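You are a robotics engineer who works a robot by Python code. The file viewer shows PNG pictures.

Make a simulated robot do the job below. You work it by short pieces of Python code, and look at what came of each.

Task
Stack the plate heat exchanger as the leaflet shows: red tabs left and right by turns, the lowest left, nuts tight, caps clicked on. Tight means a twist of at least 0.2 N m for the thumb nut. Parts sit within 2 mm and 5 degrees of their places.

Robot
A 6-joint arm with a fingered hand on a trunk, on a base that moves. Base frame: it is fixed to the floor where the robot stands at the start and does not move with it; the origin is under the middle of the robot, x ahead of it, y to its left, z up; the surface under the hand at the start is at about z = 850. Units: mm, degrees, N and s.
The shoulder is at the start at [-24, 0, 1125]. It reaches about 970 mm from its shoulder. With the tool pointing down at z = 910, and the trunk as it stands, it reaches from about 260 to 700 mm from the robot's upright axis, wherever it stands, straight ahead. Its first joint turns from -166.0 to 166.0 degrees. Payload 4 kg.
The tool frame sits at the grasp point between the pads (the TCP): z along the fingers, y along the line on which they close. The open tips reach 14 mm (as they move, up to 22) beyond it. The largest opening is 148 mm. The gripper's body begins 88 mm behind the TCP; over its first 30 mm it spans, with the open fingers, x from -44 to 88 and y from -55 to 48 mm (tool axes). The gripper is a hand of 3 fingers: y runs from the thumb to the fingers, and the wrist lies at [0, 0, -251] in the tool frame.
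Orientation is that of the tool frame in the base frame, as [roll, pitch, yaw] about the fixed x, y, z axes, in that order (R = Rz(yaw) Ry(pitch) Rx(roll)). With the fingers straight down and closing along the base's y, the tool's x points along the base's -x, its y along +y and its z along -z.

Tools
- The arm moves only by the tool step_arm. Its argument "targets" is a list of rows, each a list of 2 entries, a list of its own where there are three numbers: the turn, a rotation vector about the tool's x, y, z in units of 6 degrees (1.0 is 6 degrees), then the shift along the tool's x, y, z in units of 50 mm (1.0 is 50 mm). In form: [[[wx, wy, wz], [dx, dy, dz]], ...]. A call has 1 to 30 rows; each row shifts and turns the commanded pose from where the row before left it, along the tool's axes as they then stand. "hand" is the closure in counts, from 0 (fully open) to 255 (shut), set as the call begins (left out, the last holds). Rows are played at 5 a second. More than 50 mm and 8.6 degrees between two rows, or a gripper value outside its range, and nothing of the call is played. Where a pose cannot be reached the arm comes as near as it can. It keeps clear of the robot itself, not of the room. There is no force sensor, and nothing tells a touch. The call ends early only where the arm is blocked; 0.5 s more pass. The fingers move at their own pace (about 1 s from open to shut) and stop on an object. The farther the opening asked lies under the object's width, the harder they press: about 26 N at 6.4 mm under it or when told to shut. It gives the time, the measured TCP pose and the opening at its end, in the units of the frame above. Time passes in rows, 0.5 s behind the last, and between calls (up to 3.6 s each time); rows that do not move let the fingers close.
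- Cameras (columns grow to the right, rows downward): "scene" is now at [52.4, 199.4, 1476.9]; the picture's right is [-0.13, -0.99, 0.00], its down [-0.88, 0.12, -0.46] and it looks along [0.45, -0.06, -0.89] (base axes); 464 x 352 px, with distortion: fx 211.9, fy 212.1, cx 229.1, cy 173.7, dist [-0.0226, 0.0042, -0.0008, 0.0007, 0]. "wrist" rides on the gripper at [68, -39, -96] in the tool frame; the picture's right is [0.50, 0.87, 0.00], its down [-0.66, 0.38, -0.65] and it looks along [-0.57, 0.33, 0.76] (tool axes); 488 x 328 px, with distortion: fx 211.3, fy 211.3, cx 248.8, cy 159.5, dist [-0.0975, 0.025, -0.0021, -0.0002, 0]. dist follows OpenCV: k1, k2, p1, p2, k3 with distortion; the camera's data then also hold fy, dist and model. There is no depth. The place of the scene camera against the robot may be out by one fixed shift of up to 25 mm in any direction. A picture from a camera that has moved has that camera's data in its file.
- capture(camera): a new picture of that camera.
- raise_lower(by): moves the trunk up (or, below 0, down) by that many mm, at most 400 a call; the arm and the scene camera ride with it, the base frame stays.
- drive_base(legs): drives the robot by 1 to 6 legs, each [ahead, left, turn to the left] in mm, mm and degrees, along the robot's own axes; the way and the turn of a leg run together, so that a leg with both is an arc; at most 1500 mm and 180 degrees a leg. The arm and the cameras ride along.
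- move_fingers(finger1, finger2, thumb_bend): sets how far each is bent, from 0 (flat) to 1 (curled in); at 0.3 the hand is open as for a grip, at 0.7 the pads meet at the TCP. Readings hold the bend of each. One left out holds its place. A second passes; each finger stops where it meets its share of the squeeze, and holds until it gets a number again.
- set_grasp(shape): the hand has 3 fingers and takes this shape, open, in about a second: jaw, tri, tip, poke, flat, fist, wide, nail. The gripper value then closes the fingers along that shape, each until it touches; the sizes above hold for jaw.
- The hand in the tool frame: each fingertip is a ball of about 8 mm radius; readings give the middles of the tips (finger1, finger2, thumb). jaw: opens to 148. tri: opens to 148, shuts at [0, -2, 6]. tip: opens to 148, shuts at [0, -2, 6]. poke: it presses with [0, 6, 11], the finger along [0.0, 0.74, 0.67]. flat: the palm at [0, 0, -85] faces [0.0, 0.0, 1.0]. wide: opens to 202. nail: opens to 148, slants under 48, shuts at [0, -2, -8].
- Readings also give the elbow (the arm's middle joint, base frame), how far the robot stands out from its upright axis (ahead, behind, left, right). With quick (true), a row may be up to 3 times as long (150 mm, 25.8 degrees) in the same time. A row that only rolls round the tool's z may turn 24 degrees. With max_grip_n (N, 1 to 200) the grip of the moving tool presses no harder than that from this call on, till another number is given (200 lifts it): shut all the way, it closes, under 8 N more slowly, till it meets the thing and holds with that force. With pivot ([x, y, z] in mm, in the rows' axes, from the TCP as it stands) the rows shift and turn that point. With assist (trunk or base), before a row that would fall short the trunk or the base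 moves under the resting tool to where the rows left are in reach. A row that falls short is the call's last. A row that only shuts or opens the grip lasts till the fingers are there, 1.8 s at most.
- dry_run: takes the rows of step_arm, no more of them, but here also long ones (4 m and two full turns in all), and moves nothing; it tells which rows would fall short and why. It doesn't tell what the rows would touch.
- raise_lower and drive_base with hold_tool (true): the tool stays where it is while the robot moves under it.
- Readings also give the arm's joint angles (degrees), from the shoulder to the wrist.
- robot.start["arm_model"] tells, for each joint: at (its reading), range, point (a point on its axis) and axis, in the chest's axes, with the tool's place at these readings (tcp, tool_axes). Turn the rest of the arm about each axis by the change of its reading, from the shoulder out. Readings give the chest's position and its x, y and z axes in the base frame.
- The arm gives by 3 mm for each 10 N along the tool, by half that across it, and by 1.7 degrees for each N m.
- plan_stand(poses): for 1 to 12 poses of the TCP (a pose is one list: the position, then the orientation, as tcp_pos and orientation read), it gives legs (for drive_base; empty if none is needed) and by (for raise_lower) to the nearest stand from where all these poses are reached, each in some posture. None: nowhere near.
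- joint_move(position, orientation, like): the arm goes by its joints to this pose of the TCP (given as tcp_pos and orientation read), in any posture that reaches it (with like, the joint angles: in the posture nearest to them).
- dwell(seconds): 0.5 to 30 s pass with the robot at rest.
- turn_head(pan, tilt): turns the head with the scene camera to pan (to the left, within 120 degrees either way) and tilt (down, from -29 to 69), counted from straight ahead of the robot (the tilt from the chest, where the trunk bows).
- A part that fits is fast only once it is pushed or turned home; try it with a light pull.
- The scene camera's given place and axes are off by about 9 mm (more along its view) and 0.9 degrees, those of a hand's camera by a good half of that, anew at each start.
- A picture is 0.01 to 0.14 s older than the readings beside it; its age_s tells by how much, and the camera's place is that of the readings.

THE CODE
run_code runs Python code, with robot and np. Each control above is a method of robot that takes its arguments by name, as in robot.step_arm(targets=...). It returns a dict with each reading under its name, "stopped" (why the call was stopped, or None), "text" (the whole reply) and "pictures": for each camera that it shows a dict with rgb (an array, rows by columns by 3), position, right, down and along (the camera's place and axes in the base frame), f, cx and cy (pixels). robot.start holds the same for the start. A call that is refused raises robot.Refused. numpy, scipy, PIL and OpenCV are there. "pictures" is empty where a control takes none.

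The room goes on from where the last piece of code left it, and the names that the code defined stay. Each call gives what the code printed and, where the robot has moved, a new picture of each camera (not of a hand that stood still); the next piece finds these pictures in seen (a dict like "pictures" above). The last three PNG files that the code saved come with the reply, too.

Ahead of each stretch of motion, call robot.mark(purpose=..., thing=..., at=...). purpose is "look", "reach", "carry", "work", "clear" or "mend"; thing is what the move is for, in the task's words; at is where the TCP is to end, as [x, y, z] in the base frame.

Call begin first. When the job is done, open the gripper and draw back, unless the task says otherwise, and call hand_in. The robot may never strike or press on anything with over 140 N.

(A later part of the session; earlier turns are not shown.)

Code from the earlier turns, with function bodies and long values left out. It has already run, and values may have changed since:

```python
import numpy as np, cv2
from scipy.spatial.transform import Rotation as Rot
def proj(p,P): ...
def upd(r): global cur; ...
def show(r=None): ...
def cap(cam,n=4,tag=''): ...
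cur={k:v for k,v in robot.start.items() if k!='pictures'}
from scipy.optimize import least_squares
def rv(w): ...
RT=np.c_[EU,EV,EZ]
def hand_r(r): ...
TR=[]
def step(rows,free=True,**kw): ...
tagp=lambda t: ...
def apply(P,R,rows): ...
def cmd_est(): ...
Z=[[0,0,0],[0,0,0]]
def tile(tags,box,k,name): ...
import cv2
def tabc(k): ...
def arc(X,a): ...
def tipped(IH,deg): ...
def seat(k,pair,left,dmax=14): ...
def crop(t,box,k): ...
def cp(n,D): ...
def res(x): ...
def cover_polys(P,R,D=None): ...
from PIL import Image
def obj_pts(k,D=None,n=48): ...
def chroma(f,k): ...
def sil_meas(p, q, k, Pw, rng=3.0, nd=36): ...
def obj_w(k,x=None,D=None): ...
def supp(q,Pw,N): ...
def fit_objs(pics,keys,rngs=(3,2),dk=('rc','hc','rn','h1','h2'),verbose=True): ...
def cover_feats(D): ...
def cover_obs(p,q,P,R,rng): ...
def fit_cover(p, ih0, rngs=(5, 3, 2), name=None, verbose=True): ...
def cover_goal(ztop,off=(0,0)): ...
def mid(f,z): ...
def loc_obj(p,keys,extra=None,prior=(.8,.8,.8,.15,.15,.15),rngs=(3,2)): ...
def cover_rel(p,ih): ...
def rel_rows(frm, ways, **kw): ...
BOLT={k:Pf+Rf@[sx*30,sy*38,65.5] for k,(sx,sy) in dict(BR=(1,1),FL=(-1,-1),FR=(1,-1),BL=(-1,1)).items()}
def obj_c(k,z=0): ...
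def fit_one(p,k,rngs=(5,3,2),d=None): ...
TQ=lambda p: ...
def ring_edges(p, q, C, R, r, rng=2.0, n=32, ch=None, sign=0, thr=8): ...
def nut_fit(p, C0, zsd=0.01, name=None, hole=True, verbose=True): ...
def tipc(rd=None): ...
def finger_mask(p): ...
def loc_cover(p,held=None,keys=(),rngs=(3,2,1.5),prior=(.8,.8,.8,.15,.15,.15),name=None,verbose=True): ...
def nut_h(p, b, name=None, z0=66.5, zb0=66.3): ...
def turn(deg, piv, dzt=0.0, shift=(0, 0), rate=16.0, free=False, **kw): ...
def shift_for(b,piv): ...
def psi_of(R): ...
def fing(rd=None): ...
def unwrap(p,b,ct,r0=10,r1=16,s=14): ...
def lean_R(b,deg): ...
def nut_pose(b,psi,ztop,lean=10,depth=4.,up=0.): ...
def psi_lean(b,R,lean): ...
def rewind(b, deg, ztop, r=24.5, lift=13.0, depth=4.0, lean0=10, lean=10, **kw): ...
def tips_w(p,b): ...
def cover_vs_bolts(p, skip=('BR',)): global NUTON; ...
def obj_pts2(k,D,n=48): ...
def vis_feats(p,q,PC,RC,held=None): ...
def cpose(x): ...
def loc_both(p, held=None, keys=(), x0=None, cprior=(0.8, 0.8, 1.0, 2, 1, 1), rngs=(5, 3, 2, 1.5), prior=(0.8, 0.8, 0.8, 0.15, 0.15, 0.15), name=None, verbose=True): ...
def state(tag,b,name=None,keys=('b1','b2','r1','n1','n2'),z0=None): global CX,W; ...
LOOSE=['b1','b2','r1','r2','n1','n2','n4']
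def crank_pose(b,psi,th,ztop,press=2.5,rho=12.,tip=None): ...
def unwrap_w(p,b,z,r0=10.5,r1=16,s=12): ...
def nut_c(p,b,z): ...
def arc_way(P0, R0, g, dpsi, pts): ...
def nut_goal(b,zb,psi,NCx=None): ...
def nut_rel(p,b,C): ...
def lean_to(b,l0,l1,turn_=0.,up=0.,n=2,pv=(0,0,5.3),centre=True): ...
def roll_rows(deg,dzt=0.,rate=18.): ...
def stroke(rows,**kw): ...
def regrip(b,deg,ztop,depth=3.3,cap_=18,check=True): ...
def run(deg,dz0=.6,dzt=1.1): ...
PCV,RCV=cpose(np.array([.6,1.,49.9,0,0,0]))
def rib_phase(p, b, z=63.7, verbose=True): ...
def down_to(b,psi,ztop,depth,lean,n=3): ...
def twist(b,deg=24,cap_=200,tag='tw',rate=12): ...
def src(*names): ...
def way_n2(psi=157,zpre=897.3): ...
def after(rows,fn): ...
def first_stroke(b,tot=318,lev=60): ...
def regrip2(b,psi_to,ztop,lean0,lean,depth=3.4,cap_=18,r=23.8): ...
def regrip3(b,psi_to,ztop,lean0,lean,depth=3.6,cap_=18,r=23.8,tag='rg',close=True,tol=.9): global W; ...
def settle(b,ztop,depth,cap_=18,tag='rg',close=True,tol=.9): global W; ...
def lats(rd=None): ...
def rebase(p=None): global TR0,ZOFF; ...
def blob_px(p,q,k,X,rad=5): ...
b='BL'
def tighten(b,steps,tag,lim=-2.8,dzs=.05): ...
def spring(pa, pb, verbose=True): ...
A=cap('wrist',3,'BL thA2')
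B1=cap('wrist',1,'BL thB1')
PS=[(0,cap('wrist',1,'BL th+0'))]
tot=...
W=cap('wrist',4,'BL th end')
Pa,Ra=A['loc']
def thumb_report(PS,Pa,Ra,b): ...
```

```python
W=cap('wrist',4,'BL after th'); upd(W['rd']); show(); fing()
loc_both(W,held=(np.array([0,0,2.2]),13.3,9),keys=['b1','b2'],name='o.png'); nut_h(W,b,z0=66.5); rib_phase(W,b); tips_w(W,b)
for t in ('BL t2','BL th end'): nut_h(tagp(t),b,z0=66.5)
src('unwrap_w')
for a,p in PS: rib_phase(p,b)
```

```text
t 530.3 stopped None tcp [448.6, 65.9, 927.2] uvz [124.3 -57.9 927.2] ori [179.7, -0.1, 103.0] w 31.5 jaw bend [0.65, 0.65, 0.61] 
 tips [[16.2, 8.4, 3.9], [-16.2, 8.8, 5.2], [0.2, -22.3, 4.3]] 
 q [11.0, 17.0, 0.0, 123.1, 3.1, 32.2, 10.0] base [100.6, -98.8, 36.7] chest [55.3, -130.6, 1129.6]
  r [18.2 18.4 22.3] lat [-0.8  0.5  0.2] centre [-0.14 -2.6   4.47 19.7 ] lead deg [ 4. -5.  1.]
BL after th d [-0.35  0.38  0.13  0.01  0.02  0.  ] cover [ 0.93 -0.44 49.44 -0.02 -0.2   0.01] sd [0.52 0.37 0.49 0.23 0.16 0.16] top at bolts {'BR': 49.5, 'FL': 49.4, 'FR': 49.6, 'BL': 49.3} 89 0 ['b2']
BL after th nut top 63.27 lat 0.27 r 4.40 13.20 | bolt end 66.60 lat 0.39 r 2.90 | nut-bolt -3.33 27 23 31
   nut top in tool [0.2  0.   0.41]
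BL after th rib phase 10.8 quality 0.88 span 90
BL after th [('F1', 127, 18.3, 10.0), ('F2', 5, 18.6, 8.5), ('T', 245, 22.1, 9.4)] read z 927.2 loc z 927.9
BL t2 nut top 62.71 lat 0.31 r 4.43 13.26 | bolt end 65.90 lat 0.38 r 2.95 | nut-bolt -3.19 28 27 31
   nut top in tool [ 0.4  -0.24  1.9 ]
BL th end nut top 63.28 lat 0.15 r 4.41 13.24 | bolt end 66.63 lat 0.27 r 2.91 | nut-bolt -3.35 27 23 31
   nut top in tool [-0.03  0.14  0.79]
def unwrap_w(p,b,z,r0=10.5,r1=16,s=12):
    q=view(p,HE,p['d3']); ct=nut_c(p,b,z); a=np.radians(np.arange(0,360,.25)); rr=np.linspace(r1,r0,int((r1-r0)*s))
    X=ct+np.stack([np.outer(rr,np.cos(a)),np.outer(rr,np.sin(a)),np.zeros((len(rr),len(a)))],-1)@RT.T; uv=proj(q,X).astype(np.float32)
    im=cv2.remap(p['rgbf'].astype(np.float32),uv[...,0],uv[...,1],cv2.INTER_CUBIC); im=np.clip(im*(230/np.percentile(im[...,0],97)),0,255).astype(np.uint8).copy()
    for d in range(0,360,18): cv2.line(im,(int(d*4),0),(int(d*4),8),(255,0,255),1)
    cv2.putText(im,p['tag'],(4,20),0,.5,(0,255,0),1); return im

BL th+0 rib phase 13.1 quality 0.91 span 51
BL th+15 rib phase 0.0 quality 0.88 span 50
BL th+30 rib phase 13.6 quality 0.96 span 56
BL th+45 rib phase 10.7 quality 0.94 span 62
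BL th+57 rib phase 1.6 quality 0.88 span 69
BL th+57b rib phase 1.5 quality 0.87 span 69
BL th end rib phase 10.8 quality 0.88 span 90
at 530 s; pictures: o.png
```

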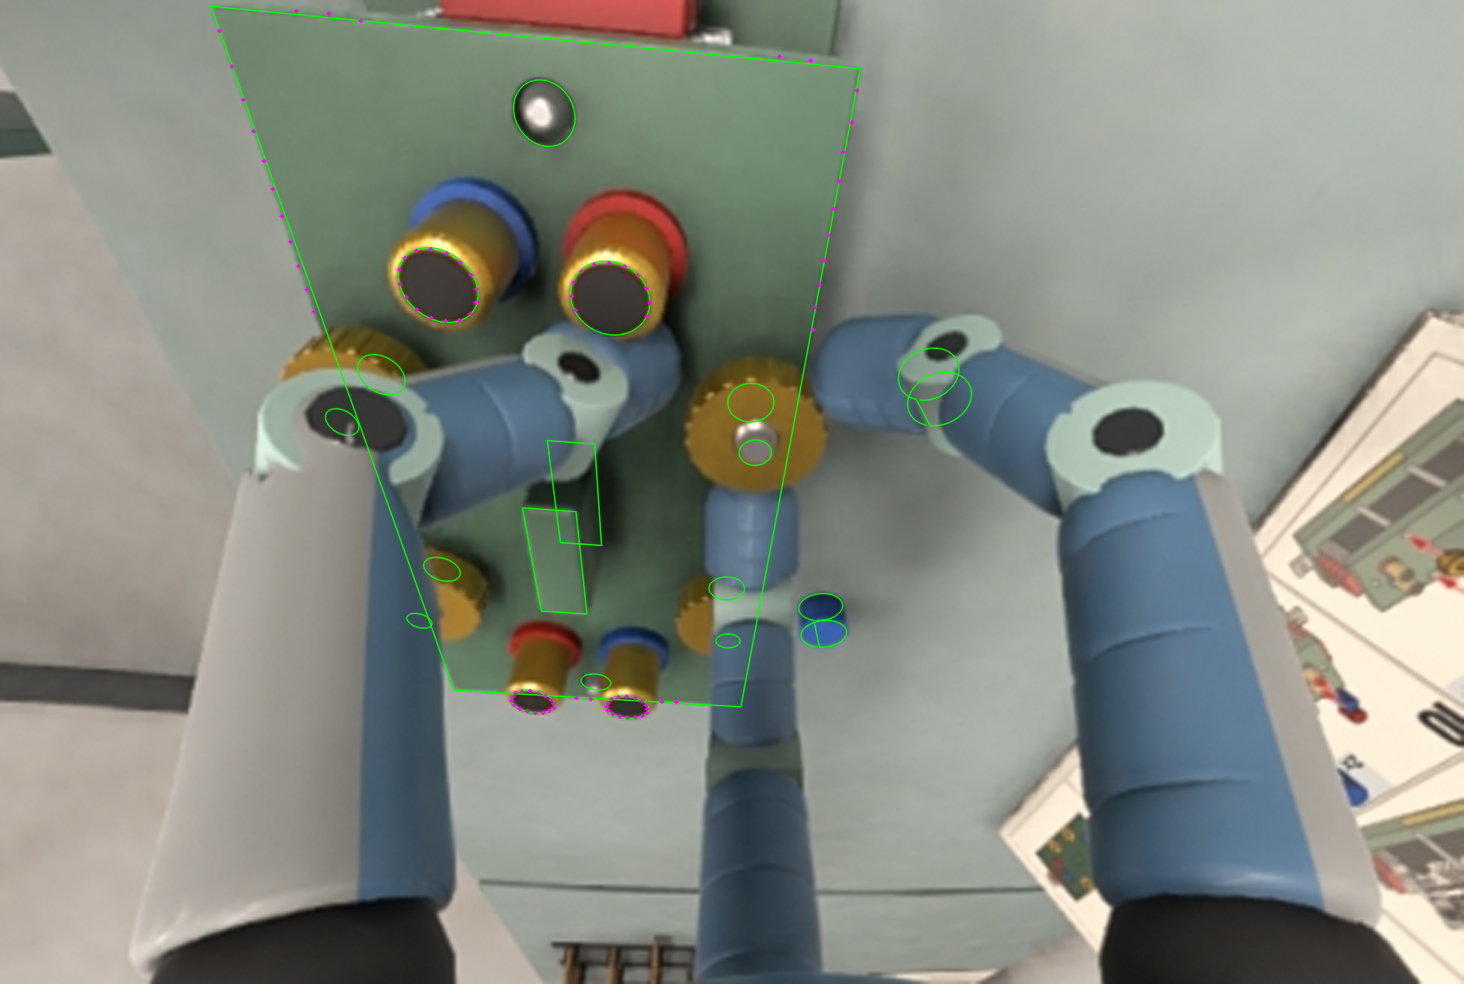

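```python
ps_=[tagp(t) for t in ('BL thA2','BL thB1','BL th+0','BL th+15','BL th+30','BL th+45','BL th+57','BL th end')]
ims=[unwrap_w(p,b,63.4)[:,int(150*4):int(330*4)] for p in ps_]
o=np.concatenate([cv2.resize(i,None,fx=2,fy=2,interpolation=cv2.INTER_CUBIC) for i in ims],0); Image.fromarray(o).save('u.png')
ims=[]
for t in ('BL t2','BL after th','BL th+57','BL t2 held24'):
    p=tagp(t); q=TQ(p); im=cv2.resize(p['rgb'][80:200,175:325],None,fx=5,fy=5,interpolation=cv2.INTER_CUBIC)
    for x in np.array(p['rd']['fingertips']):
        c=proj(q,x); r_=8/np.linalg.norm(x-q['position'])*q['f']; cv2.circle(im,(int((c[0]-175+.5)*5),int((c[1]-80+.5)*5)),int(r_*5),(0,255,0),1)
    ims.append(im)
Image.fromarray(np.concatenate([np.concatenate(ims[:2],1),np.concatenate(ims[2:],1)],0)).save('t.png')
print(robot.start['arm_model'])
```

```text
{'at': [19.84, -9.21, 0.0, 106.88, 2.66, 75.17, -110.35], 'range': [[-164.0, 164.0], [-84.0, 118.0], [0.0, 0.0], [2.0, 147.0], [-164.0, 164.0], [-115.0, 115.0], [-172.0, 172.0]], 'point': [[30.0, 0.0, -167.5], [30.0, 0.0, 0.0], [13.1, 6.1, 110.9], [9.0, 7.6, 375.7], [116.8, -31.3, 398.6], [335.9, -110.4, 367.2], [345.2, -110.4, 297.8]], 'axis': [[0.0, 0.0, -1.0], [0.3393, 0.9407, 0.0], [0.0, 0.0, 0.0], [0.3393, 0.9407, 0.0], [0.9322, -0.3363, -0.1335], [0.3448, 0.9376, 0.046], [0.1325, -0.0001, -0.9912]], 'slides': [False, False, False, False, False, False, False], 'tcp': [369.1, -110.4, 118.7], 'tool_axes': [[-0.9912, 0.0001, -0.1325], [0.0001, 1.0, -0.0001], [0.1325, -0.0001, -0.9912]]}
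at 530 s; pictures: u.png, t.png
```

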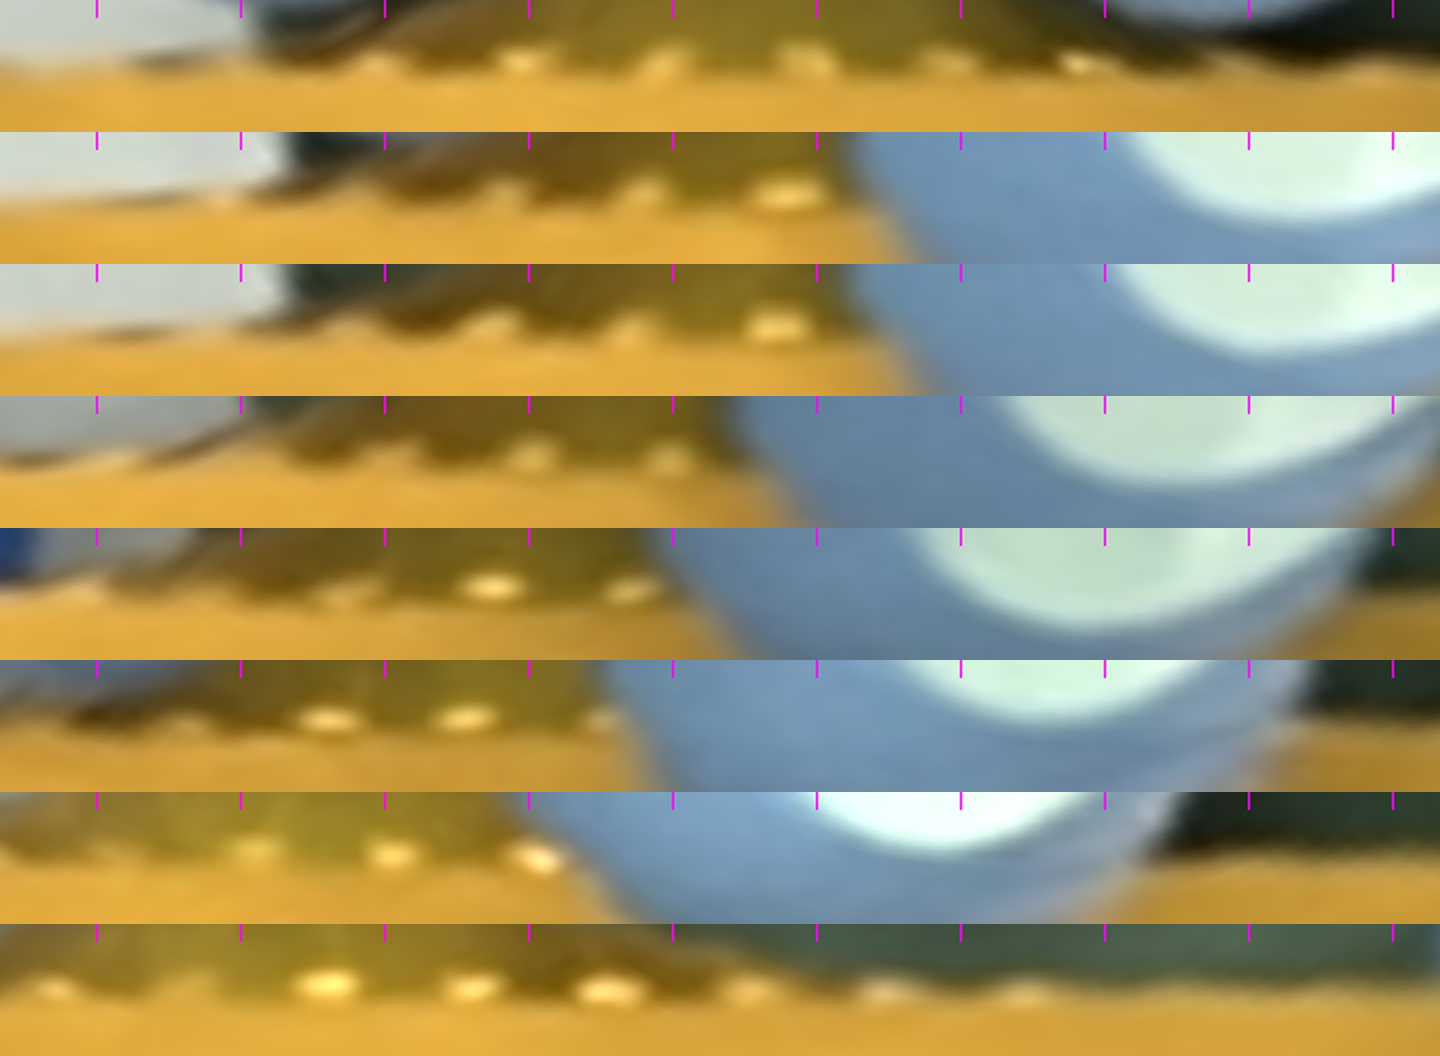

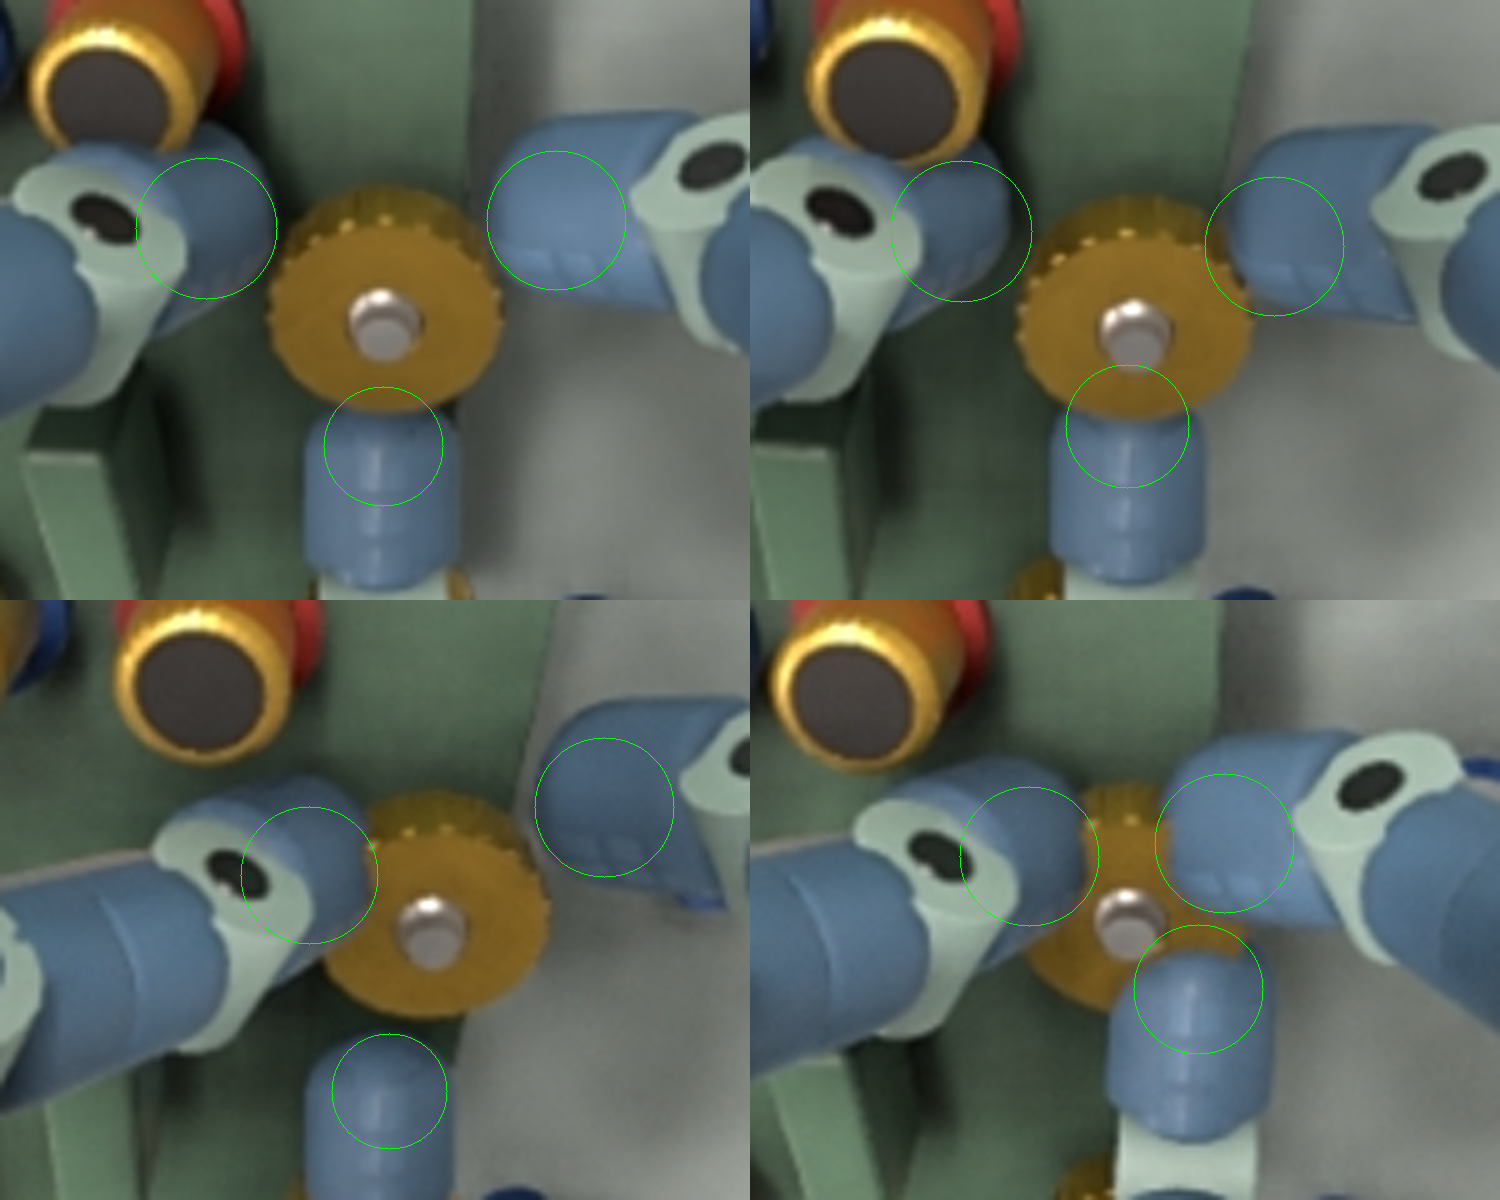

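```python
rebase(W)
regrip3(b,70,63.5,0,0,depth=3.9,tag='BL tp0',close=False,tol=.8,r=23.3)
A=cap('wrist',4,'BL tpA'); loc_both(A,held=(np.array([0,0,2.2]),13.3,9),keys=['b1','b2']); cA=nut_h(A,b,z0=66.5); rib_phase(A,b); tips_w(A,b); W=A
print(cur['bend'],cur['joint angles'],cur['fingertips'],cur['chest position'])
```

```text
rewind 57.0
BL tp0 [('F1', 183, 24.0, 10.9), ('F2', 66, 22.7, 11.4), ('T', 302, 21.7, 10.1)] read z 930.4 loc z 930.8
  to go (u,v,z) [ 1.13 -0.96 -1.43] cmd z 929.6 J7 -47.2
  corrected; read z 928.4
BL tpA d [-0.12 -0.59  0.78 -0.02  0.08  0.05] cover [ 0.49 -0.96 49.89 -0.19 -0.23  0.17] sd [0.35 0.14 0.39 0.24 0.16 0.12] top at bolts {'BR': 49.9, 'FL': 49.9, 'FR': 50.1, 'BL': 49.6} 84 19 ['b2']
BL tpA nut top 62.97 lat 0.12 r 4.44 13.16 | bolt end 66.27 lat 0.17 r 2.95 | nut-bolt -3.30 27 27 32
   nut top in tool [0.43 0.29 2.21]
BL tpA rib phase 10.4 quality 0.94 span 90
BL tpA [('F1', 185, 22.5, 9.5), ('F2', 61, 22.6, 9.9), ('T', 303, 21.7, 10.5)] read z 928.4 loc z 929.4
[0.62, 0.62, 0.62] [11.2, 16.8, 0.0, 123.3, 3.3, 32.0, -47.3] [[20.4, 10.5, 5.9], [-19.4, 11.1, 5.5], [0.0, -21.5, 4.6]] [57.1, -128.9, 1129.5]
at 533 s; pictures: scene, wrist
```

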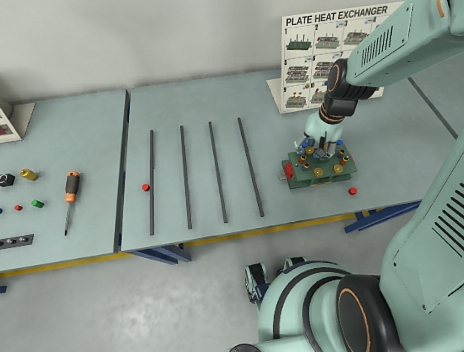

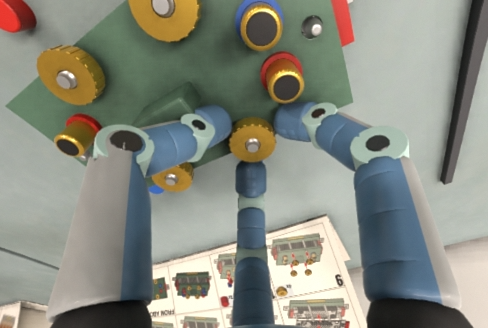

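```python
def thumb_state(p,Pc,b,verbose=True):
    loc_both(p,held=(np.array([0,-7,2.2]),18,9),keys=[k for k in LOOSE if k in('b1','b2','r1')],verbose=False,prior=(1.2,1.2,1,.25,.25,.25),cprior=(.4,.4,.3,.3,.3,.2))
    P,R=p['loc']; d=RT.T@(P-Pc); t=P+np.array(p['rd']['fingertips'])@R.T; x=(t-np.r_[BOLT[b][:2],PCV[2]])@RT; th=np.degrees(np.arctan2(x[2,1],x[2,0]))%360
    an=np.degrees(np.arctan2(d[1],d[0]))%360; ph=rib_phase(p,b,z=63.2,verbose=False)
    if verbose: print(p['tag'].ljust(10),'defl',d.round(1),'|d| %.1f dir %.0f'%(np.hypot(*d[:2]),an),'thumb th %.0f r %.1f h %.1f'%(th,np.hypot(*x[2,:2]),x[2,2]),'tool y %.1f'%p['rd']['fingertips'][2][1],'angle %.0f'%((an-th+180)%360-180),'J',p['rd']['joint angles'],'rib %.1f'%ph)
    return dict(d=d,th=th,r=np.hypot(*x[2,:2]),h=x[2,2],rib=ph)
def orbit_rows(deg,c,rate=8.):
    # rows that carry the tool clockwise round the point c (tool axes, rides along)
    n=int(np.ceil(abs(deg)/rate)); a=np.array([0,0,deg/n]); c=np.array([c[0],c[1],0.]); d=c-rv(a)@c
    return [[[0,0,float(deg/n/6)],[float(x) for x in d/50]] for _ in range(n)]
rebase(A); TR0=A['loc']; CX=np.array([.55,-.8,49.9,0,0,0.])
robot.mark(purpose='work',thing='thumb nut',at=[float(x) for x in A['loc'][0]+A['loc'][1]@[0,14.5,0]])
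step([[[0,0,0],[.4/50,7/50,.4/50]],[[0,0,0],[0,7.5/50,0]]],free=False); piv=(0,-14.2)
p=cap('wrist',1,'BL tp+0'); s0=thumb_state(p,cmd_est()[0],b); tot=0; TP=[p['tag']]
for a in (16,16,16):
    step(orbit_rows(a,piv),free=False); tot+=a; p=cap('wrist',1,'BL tp+%d'%tot); TP.append(p['tag']); s=thumb_state(p,cmd_est()[0],b)
    if cur['stopped'] or s['r']<10.5 or s['h']>12.5: print('stop',cur['stopped']); break
tile(TP,(170,70,330,200),4.5,'t.png')
```

```text
BL tp+0    defl [ 0.9 -2.9  0.9] |d| 3.1 dir 287 thumb th 301 r 17.7 h 8.4 tool y -29.1 angle -14 J [9.7, 17.7, 0.0, 121.4, 2.6, 33.2, -45.1] rib 10.6
BL tp+16   defl [ 2.6 -5.   0.7] |d| 5.6 dir 297 thumb th 290 r 17.6 h 8.3 tool y -26.3 angle 7 J [10.3, 17.9, 0.0, 121.3, 2.6, 33.3, -30.3] rib 10.2
BL tp+32   defl [ 2.7 -7.2 -0.5] |d| 7.7 dir 291 thumb th 278 r 16.6 h 8.6 tool y -23.5 angle 13 J [10.9, 18.1, 0.0, 121.1, 2.7, 33.5, -14.9] rib 0.9
BL tp+48   defl [-0.9 -6.6 -0.5] |d| 6.7 dir 262 thumb th 257 r 14.2 h 8.0 tool y -21.8 angle 6 J [11.3, 18.2, 0.0, 120.9, 3.3, 33.7, 0.3] rib 1.9
at 536 s; pictures: scene, wrist, t.png
```

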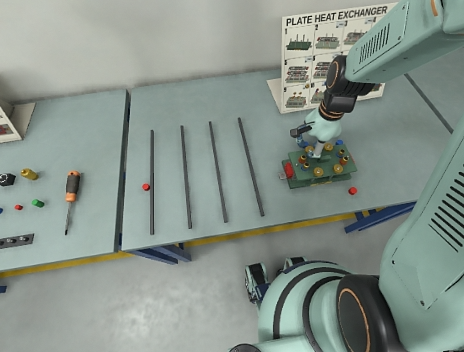

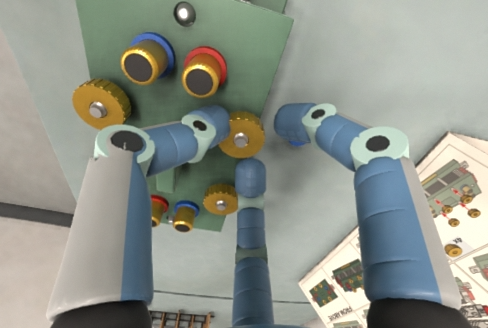

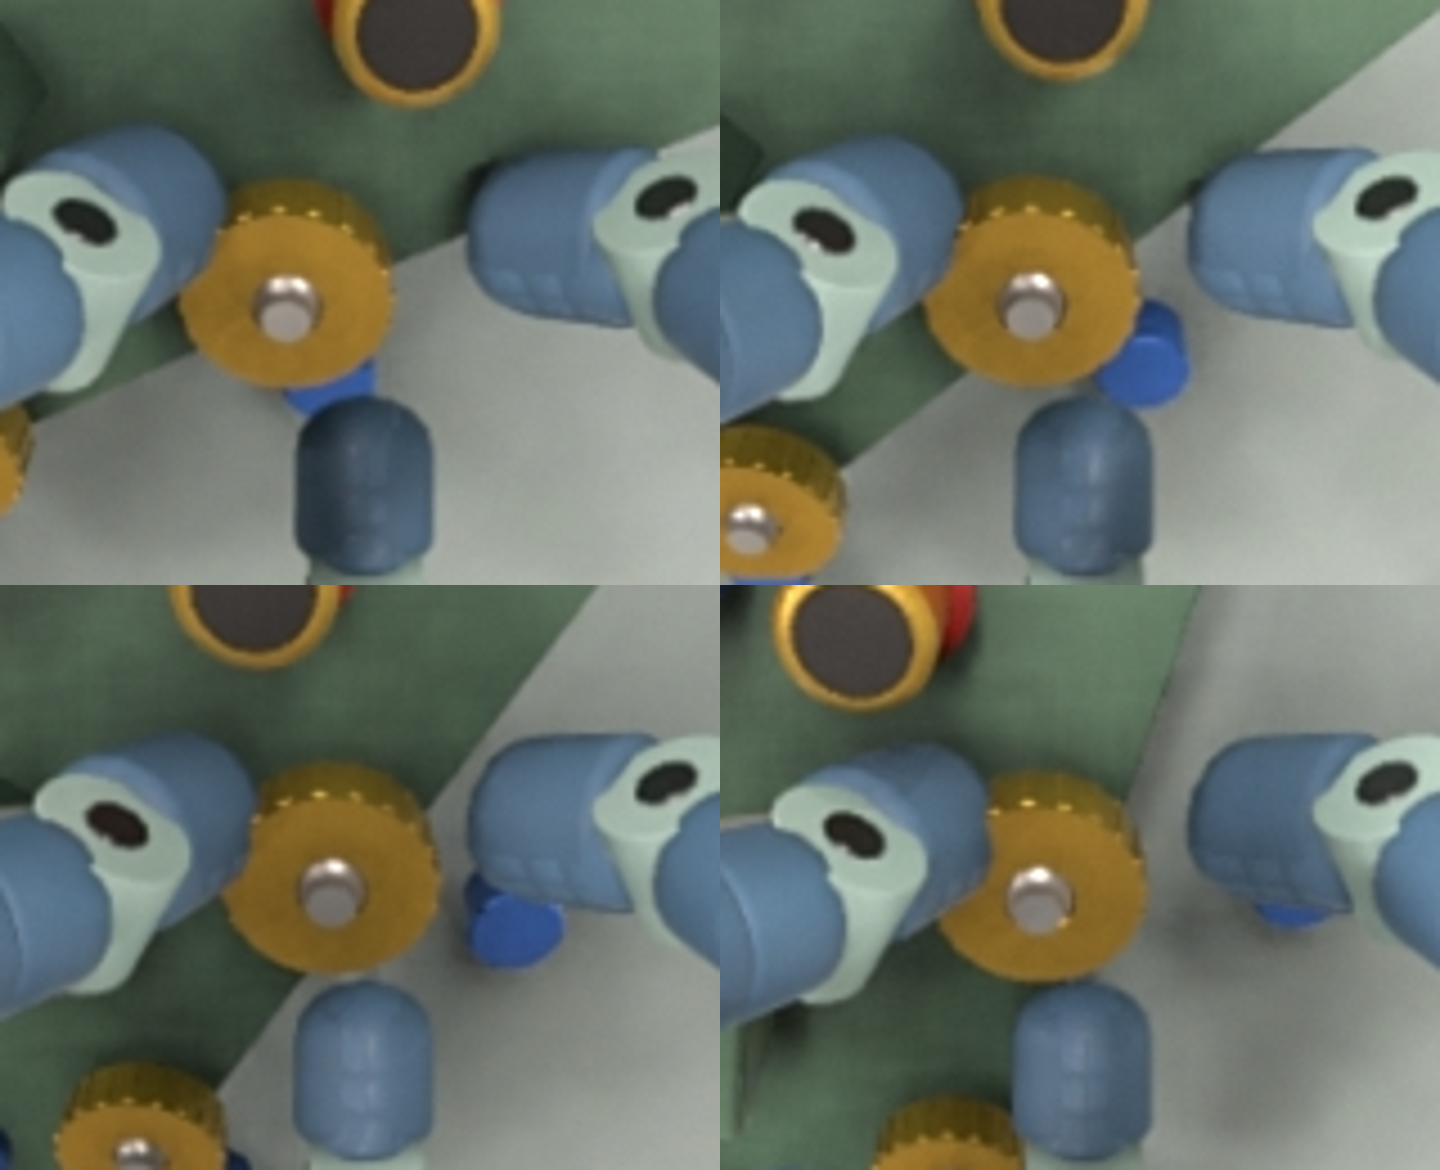

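```python
AM=robot.start['arm_model']; JI=[0,1,3,4,5,6]
def fk(q,rd):
    P=np.array(AM['tcp'],float); R=np.array(AM['tool_axes'],float).T; pts=[np.array(x,float) for x in AM['point']]; axs=[np.array(x,float) for x in AM['axis']]
    for j in JI[::-1]:
        Rj=rv(axs[j]/np.linalg.norm(axs[j])*(q[j]-AM['at'][j])); P=pts[j]+Rj@(P-pts[j]); R=Rj@R
    Rc=np.array(rd['chest axes'],float).T; U,_,Vt=np.linalg.svd(Rc); Rc=U@Vt
    return np.array(rd['chest position'])+Rc@P,Rc@R
def ik(P,R,rd,q0):
    def f(x):
        q=np.array(q0,float); q[JI]=x; Pq,Rq=fk(q,rd); return np.r_[Pq-P,np.degrees(Rot.from_matrix(Rq@R.T).as_rotvec())*3]
    return least_squares(f,np.array(q0,float)[JI]).x
def jac(q,rd):
    P0,R0=fk(q,rd); J=[]
    for j in JI:
        q2=np.array(q,float); q2[j]+=.01; P,R=fk(q2,rd); J.append(np.r_[(P-P0)/1000,Rot.from_matrix(R@R0.T).as_rotvec()]/np.radians(.01))
    return np.array(J).T
rdA=A['rd']; qA=np.array(rdA['joint angles']); print(fk(qA,rdA)[0],A['loc'][0],psi_of(fk(qA,rdA)[1]),psi_of(A['loc'][1]))
P,R=TR0; q0=ik(P,R,rdA,qA); off=qA[JI]-q0; print('off',off.round(2))
for t,tag in zip(TR,TP):
    P,R=apply(P,R,t['rows'])[-1]; p=tagp(tag); q=np.array(p['rd']['joint angles']); qc=ik(P,R,rdA,q); qi=ik(*p['loc'],rdA,q)
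    print(tag,'enc-cmd',(q[JI]-off-qc).round(2),'img-cmd',(qi-qc).round(2),'chest',p['rd']['chest position'],'tip z',p['rd']['fingertips'][2])
# earlier thumb drag
A2=tagp('BL thA2'); rd2=A2['rd']; q2=np.array(rd2['joint angles']); P,R=A2['loc']; off=q2[JI]-ik(P,R,rd2,q2)
for a,p in [(0,B1)]+PS:
    q=np.array(p['rd']['joint angles']); qc=ik(P,R@rv(np.array([0,0,a*1.])),rd2,q); qi=ik(*p['loc'],rd2,q); print(p['tag'].ljust(10),'enc-cmd',(q[JI]-off-qc).round(2),'img-cmd',(qi-qc).round(2),p['rd']['chest position'])
J=jac(qA,rdA); print((RT.T@J[:3]).round(3))
```

```text
[448.62639306  65.92664984 929.24954427] [448.16012234  65.0950113  929.37149601] 69.87965851907587 69.98046106528909
off [-0.09  0.05 -0.06 -0.05 -0.1   0.24]
BL tp+0 enc-cmd [-0.02 -0.14  0.05 -0.25  0.35  0.33] img-cmd [ 0.17 -0.3   0.33 -0.05  0.18  0.07] chest [56.5, -129.9, 1128.8] tip z [-0.3, -29.1, 7.4]
BL tp+16 enc-cmd [ 0.13 -0.19  0.39 -0.35  0.24 -0.35] img-cmd [ 0.53 -0.47  0.74  0.26 -0.13 -1.24] chest [56.3, -130.8, 1129.6] tip z [0.1, -26.3, 7.2]
BL tp+32 enc-cmd [ 0.21 -0.14  0.44 -0.37  0.32 -0.34] img-cmd [ 0.6  -0.37  0.86  0.21  0.02 -1.3 ] chest [55.9, -130.8, 1129.6] tip z [0.6, -23.5, 5.9]
BL tp+48 enc-cmd [ 0.06 -0.08  0.3   0.1   0.49 -0.48] img-cmd [ 0.11 -0.35  0.8   0.12  0.16 -0.51] chest [55.8, -130.4, 1129.2] tip z [0.4, -21.8, 6.6]
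BL thB1    enc-cmd [ 0.3 -0.1  0.5 -0.  -0.  -0.2] img-cmd [ 0.52 -0.37  0.95  0.33 -0.27 -0.65] [56.1, -130.5, 1130.5]
BL th+0    enc-cmd [ 0.3 -0.1  0.6  0.1 -0.1 -0.2] img-cmd [ 0.47 -0.35  0.92  0.39 -0.29 -0.64] [56.0, -130.3, 1130.6]
BL th+15   enc-cmd [ 0.1 -0.1  0.7 -0.3 -0.3  0.4] img-cmd [ 0.2  -0.5   1.22 -0.12 -0.53 -0.06] [55.5, -131.0, 1129.2]
BL th+30   enc-cmd [ 0.1 -0.2  0.8 -0.1 -0.3 -0.1] img-cmd [ 0.19 -0.52  1.15  0.02 -0.49 -0.53] [55.5, -131.2, 1129.2]
BL th+45   enc-cmd [ 0.1  -0.2   0.89 -0.5  -0.4   0.2 ] img-cmd [ 0.22 -0.58  1.36 -0.18 -0.66 -0.56] [55.5, -131.3, 1129.3]
BL th+57   enc-cmd [ 0.1   0.    0.49 -0.3  -0.1  -0.1 ] img-cmd [ 0.14 -0.15  0.64 -0.46 -0.1  -0.09] [54.9, -131.1, 1129.6]
BL th+57b  enc-cmd [ 0.1   0.    0.49 -0.3  -0.1  -0.1 ] img-cmd [ 0.14 -0.17  0.66 -0.44 -0.11 -0.11] [54.9, -131.1, 1129.6]
BL th end  enc-cmd [ 0.    0.1  -0.01 -0.1  -0.2  -0.  ] img-cmd [-0.08  0.13  0.09 -0.22 -0.24  0.11] [55.3, -130.6, 1129.6]
[[ 0.423 -0.029 -0.1   -0.129 -0.062 -0.   ]
 [-0.079 -0.194 -0.512  0.033 -0.243  0.   ]
 [ 0.01  -0.408 -0.219  0.001 -0.002  0.   ]]
at 536 s; pictures: none, as the robot has not moved
```

```python
p=cap('wrist',1,'BL tp+48b'); s=thumb_state(p,cmd_est()[0],b)
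for i,a in enumerate((11,11,11,11)):
    rows=orbit_rows(a,piv)
    if i==0: rows[0][1][2]=-1.4/50
    step(rows,free=False); tot+=a; p=cap('wrist',1,'BL tp+%d'%tot); TP.append(p['tag']); s=thumb_state(p,cmd_est()[0],b)
    if cur['stopped'] or s['r']<10.5 or s['h']>12.5: print('stop',cur['stopped']); break
tile(TP[-4:],(170,70,330,200),4.5,'t.png')
```

```text
BL tp+48b  defl [-0.9 -6.7 -0.5] |d| 6.7 dir 262 thumb th 257 r 14.3 h 8.0 tool y -21.8 angle 5 J [11.3, 18.2, 0.0, 120.9, 3.3, 33.7, 0.3] rib 1.9
BL tp+59   defl [-0.7 -5.  -1.1] |d| 5.1 dir 262 thumb th 250 r 13.6 h 9.4 tool y -22.9 angle 12 J [11.7, 18.0, 0.0, 121.2, 3.4, 33.3, 10.7] rib 7.5
BL tp+70   defl [-0.4 -6.4 -1.4] |d| 6.4 dir 266 thumb th 246 r 13.2 h 9.4 tool y -21.7 angle 20 J [12.0, 17.9, 0.0, 121.5, 3.4, 33.3, 21.4] rib 8.0
BL tp+81   defl [-0.  -7.2 -1.2] |d| 7.2 dir 270 thumb th 243 r 13.3 h 9.6 tool y -21.7 angle 27 J [12.3, 17.7, 0.0, 121.8, 3.3, 33.2, 32.0] rib 8.0
BL tp+92   defl [-0.  -7.8 -0.9] |d| 7.8 dir 270 thumb th 239 r 13.2 h 9.9 tool y -21.7 angle 31 J [12.7, 17.7, 0.0, 121.9, 3.3, 33.4, 42.9] rib 8.1
at 540 s; pictures: scene, wrist, t.png
```

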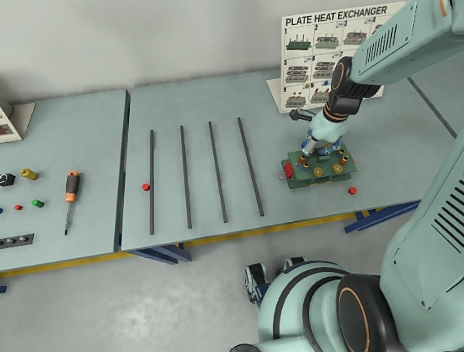

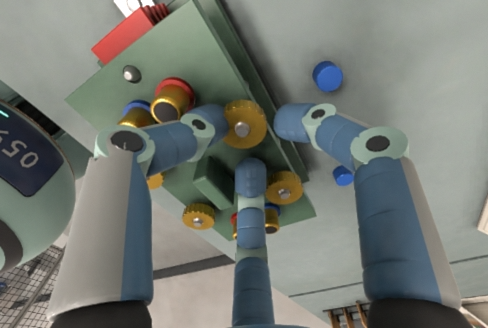

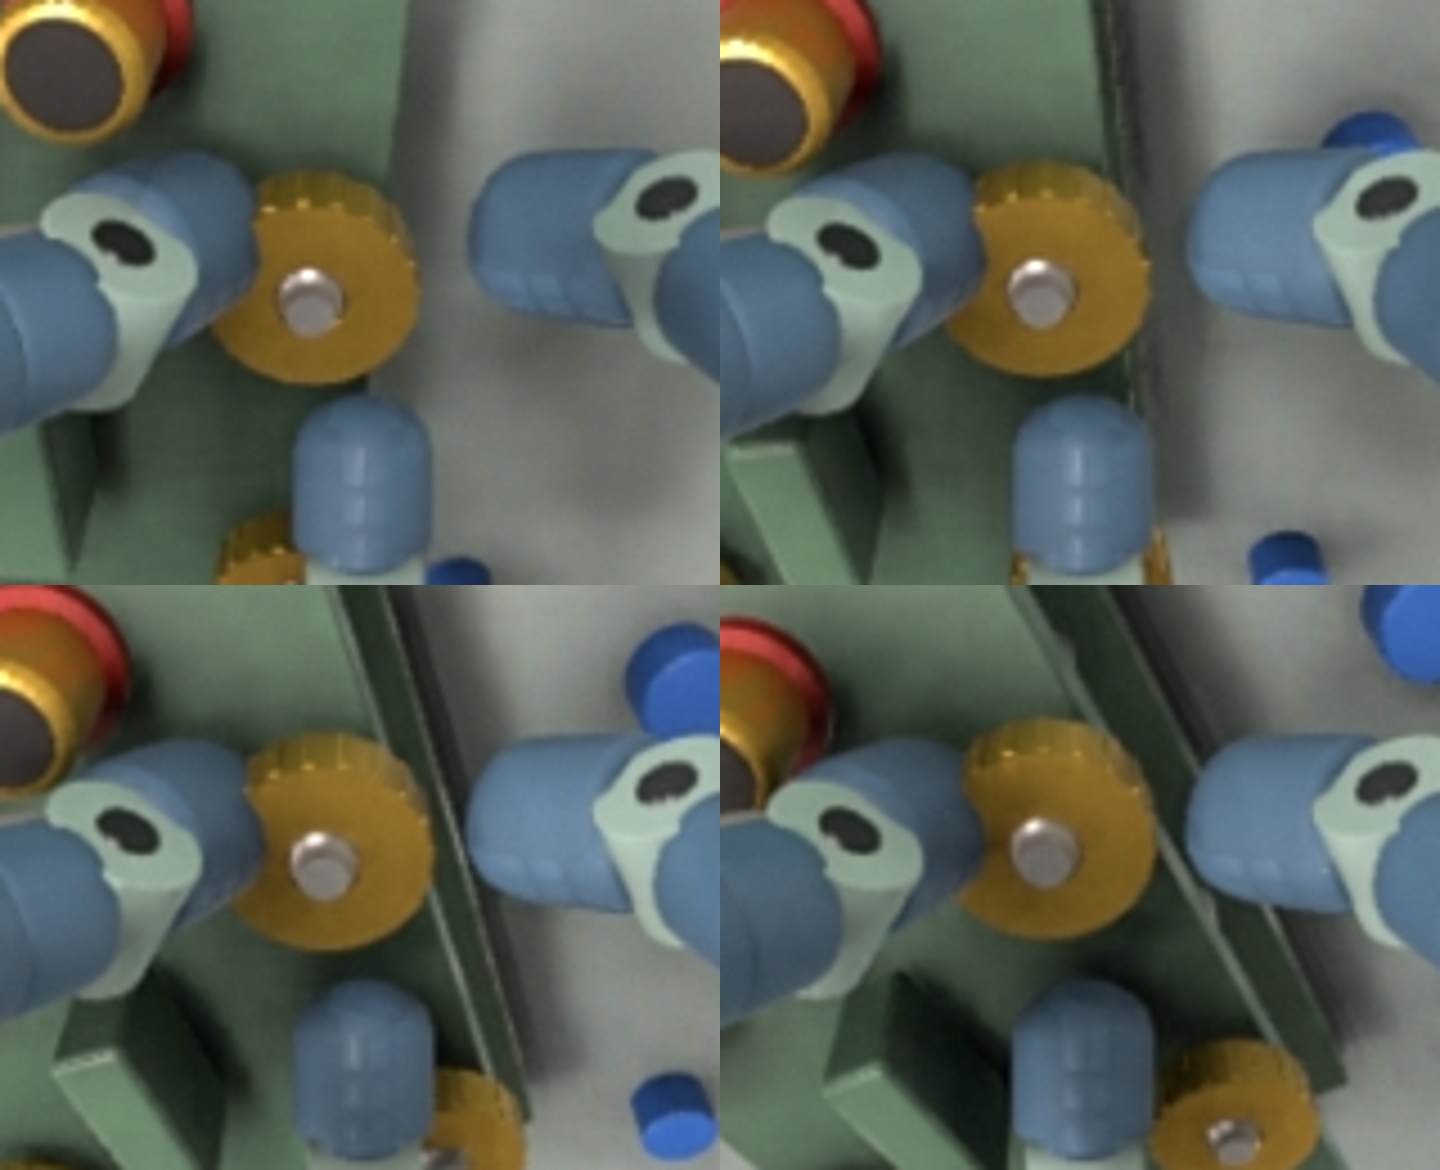

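```python
def wshift(th,mm,dz=0.):
    R=cmd_est()[1]; d=RT@[mm*np.cos(np.radians(th)),mm*np.sin(np.radians(th)),dz]; return np.array(R.T@d/50)
def torque(s,cr=.28,ct=.18,armdir=259.5):
    a=np.radians(armdir); er=np.array([np.cos(a),np.sin(a)]); et=np.array([-er[1],er[0]]); F=er*(s['d'][:2]@er)/cr+et*(s['d'][:2]@et)/ct
    n=np.array([np.cos(np.radians(s['th'])),np.sin(np.radians(s['th']))]); N=F@n; Tt=n[0]*F[1]-n[1]*F[0]; rc=(13.1+s['r']-7)/2
    print('      N %.0f T %.0f ratio %.2f twist %.2f N m'%(N,Tt,Tt/N,Tt*rc/1000)); return Tt*rc/1000
torque(s); th0=s['th']
for i in range(3):
    d=wshift(s['th']-90,1.5)+wshift(s['th']+180,.4)
    step([[[0,0,0],[float(x) for x in d]]],free=False); p=cap('wrist',2,'BL tq%d'%i); TP.append(p['tag']); s=thumb_state(p,cmd_est()[0],b); torque(s)
    if cur['stopped'] or s['r']<10.5 or s['h']>12.5 or th0-s['th']>8: print('stop',cur['stopped']); break
tile(TP[-4:],(170,70,330,200),4.5,'t.png')
```

```text
N 23 T 17 ratio 0.73 twist 0.16 N m
BL tq0     defl [ 0.1 -8.8 -1.2] |d| 8.8 dir 271 thumb th 237 r 13.7 h 10.2 tool y -21.6 angle 33 J [12.5, 17.7, 0.0, 121.9, 3.2, 33.4, 43.2] rib 8.2
      N 25 T 21 ratio 0.82 twist 0.20 N m
BL tq1     defl [-2.5 -4.8 -1. ] |d| 5.4 dir 242 thumb th 209 r 14.9 h 8.5 tool y -23.8 angle 33 J [12.1, 17.8, 0.0, 121.5, 3.3, 33.4, 43.8] rib 9.0
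      N 18 T 9 ratio 0.46 twist 0.09 N m
stop None
at 541 s; pictures: scene, wrist, t.png
```

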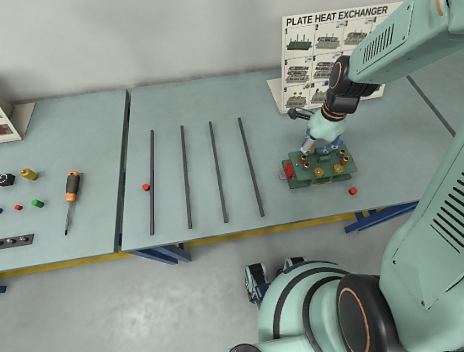

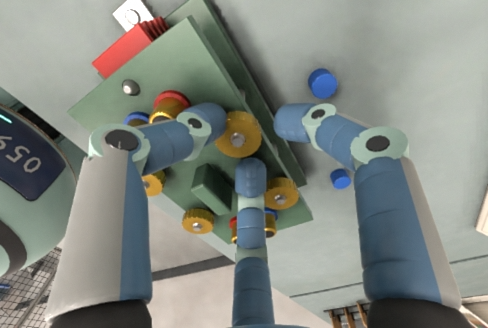

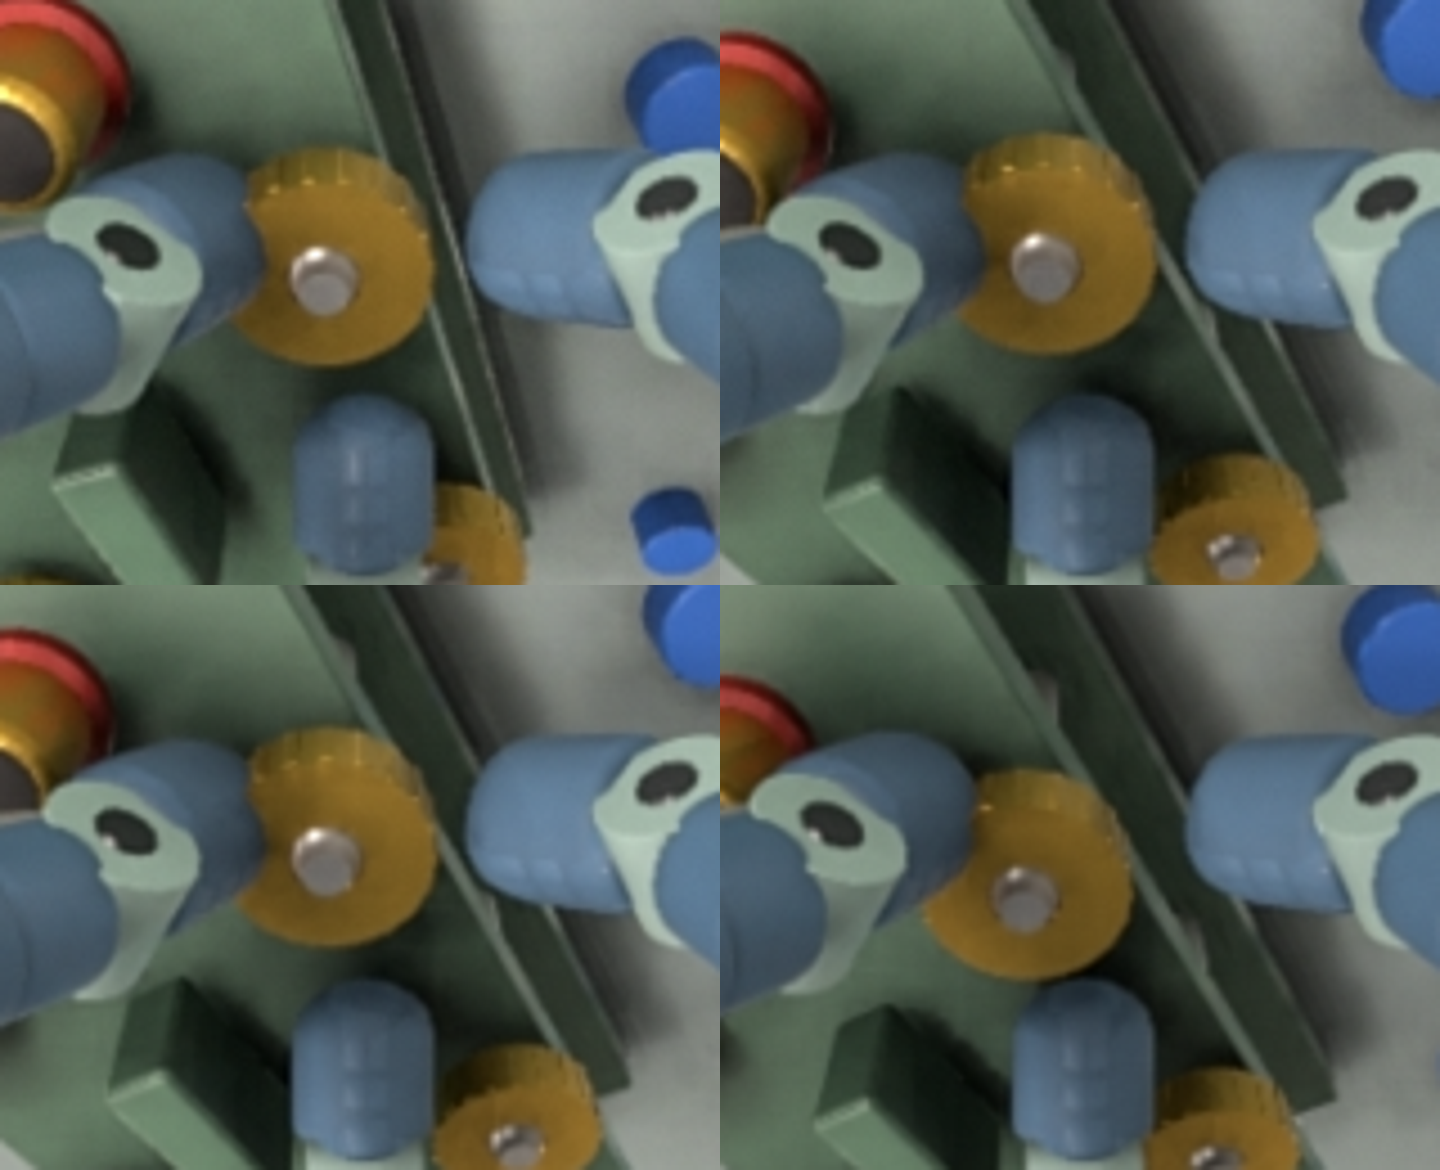

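```python
d=wshift(s['th']+180,5.0,.4)
step([[[0,0,0],[float(x) for x in d*.6]],[[0,0,0],[float(x) for x in d*.4]],Z],free=False); p=cap('wrist',2,'BL tr'); TP.append(p['tag']); s=thumb_state(p,cmd_est()[0],b); tq=torque(s); th0=s['th']
for i in range(4):
    if cur['stopped'] or s['r']<10.5 or s['h']>12.5 or th0-s['th']>10 or tq>.31: print('stop',cur['stopped']); break
    d=wshift(s['th']-90,1.8)+wshift(s['th']+180,.3)
    step([[[0,0,0],[float(x) for x in d]]],free=False); p=cap('wrist',2,'BL tr%d'%i); TP.append(p['tag']); s=thumb_state(p,cmd_est()[0],b); tq=torque(s)
tile(TP[-4:],(170,70,330,200),4.5,'t.png')
```

```text
BL tr      defl [-4.  -6.2 -0. ] |d| 7.3 dir 237 thumb th 210 r 15.1 h 9.5 tool y -26.9 angle 27 J [12.5, 18.0, 0.0, 120.9, 3.7, 34.0, 43.2] rib 8.9
      N 28 T 8 ratio 0.30 twist 0.09 N m
BL tr0     defl [-4.1 -8.  -0.8] |d| 9.0 dir 243 thumb th 210 r 14.7 h 9.4 tool y -25.8 angle 33 J [12.4, 18.1, 0.0, 120.9, 3.7, 34.0, 43.2] rib 9.1
      N 31 T 14 ratio 0.46 twist 0.15 N m
BL tr1     defl [-4.9 -8.8 -0.9] |d| 10.1 dir 241 thumb th 203 r 14.9 h 8.5 tool y -25.1 angle 39 J [12.2, 18.3, 0.0, 120.5, 3.5, 34.3, 43.5] rib 11.3
      N 33 T 19 ratio 0.57 twist 0.20 N m
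BL tr2     defl [-5.5 -9.5 -0.8] |d| 11.0 dir 240 thumb th 197 r 15.5 h 8.6 tool y -25.1 angle 43 J [12.1, 18.5, 0.0, 120.3, 3.5, 34.4, 43.6] rib 8.2
      N 35 T 23 ratio 0.66 twist 0.25 N m
stop None
at 544 s; pictures: scene, wrist, t.png
```

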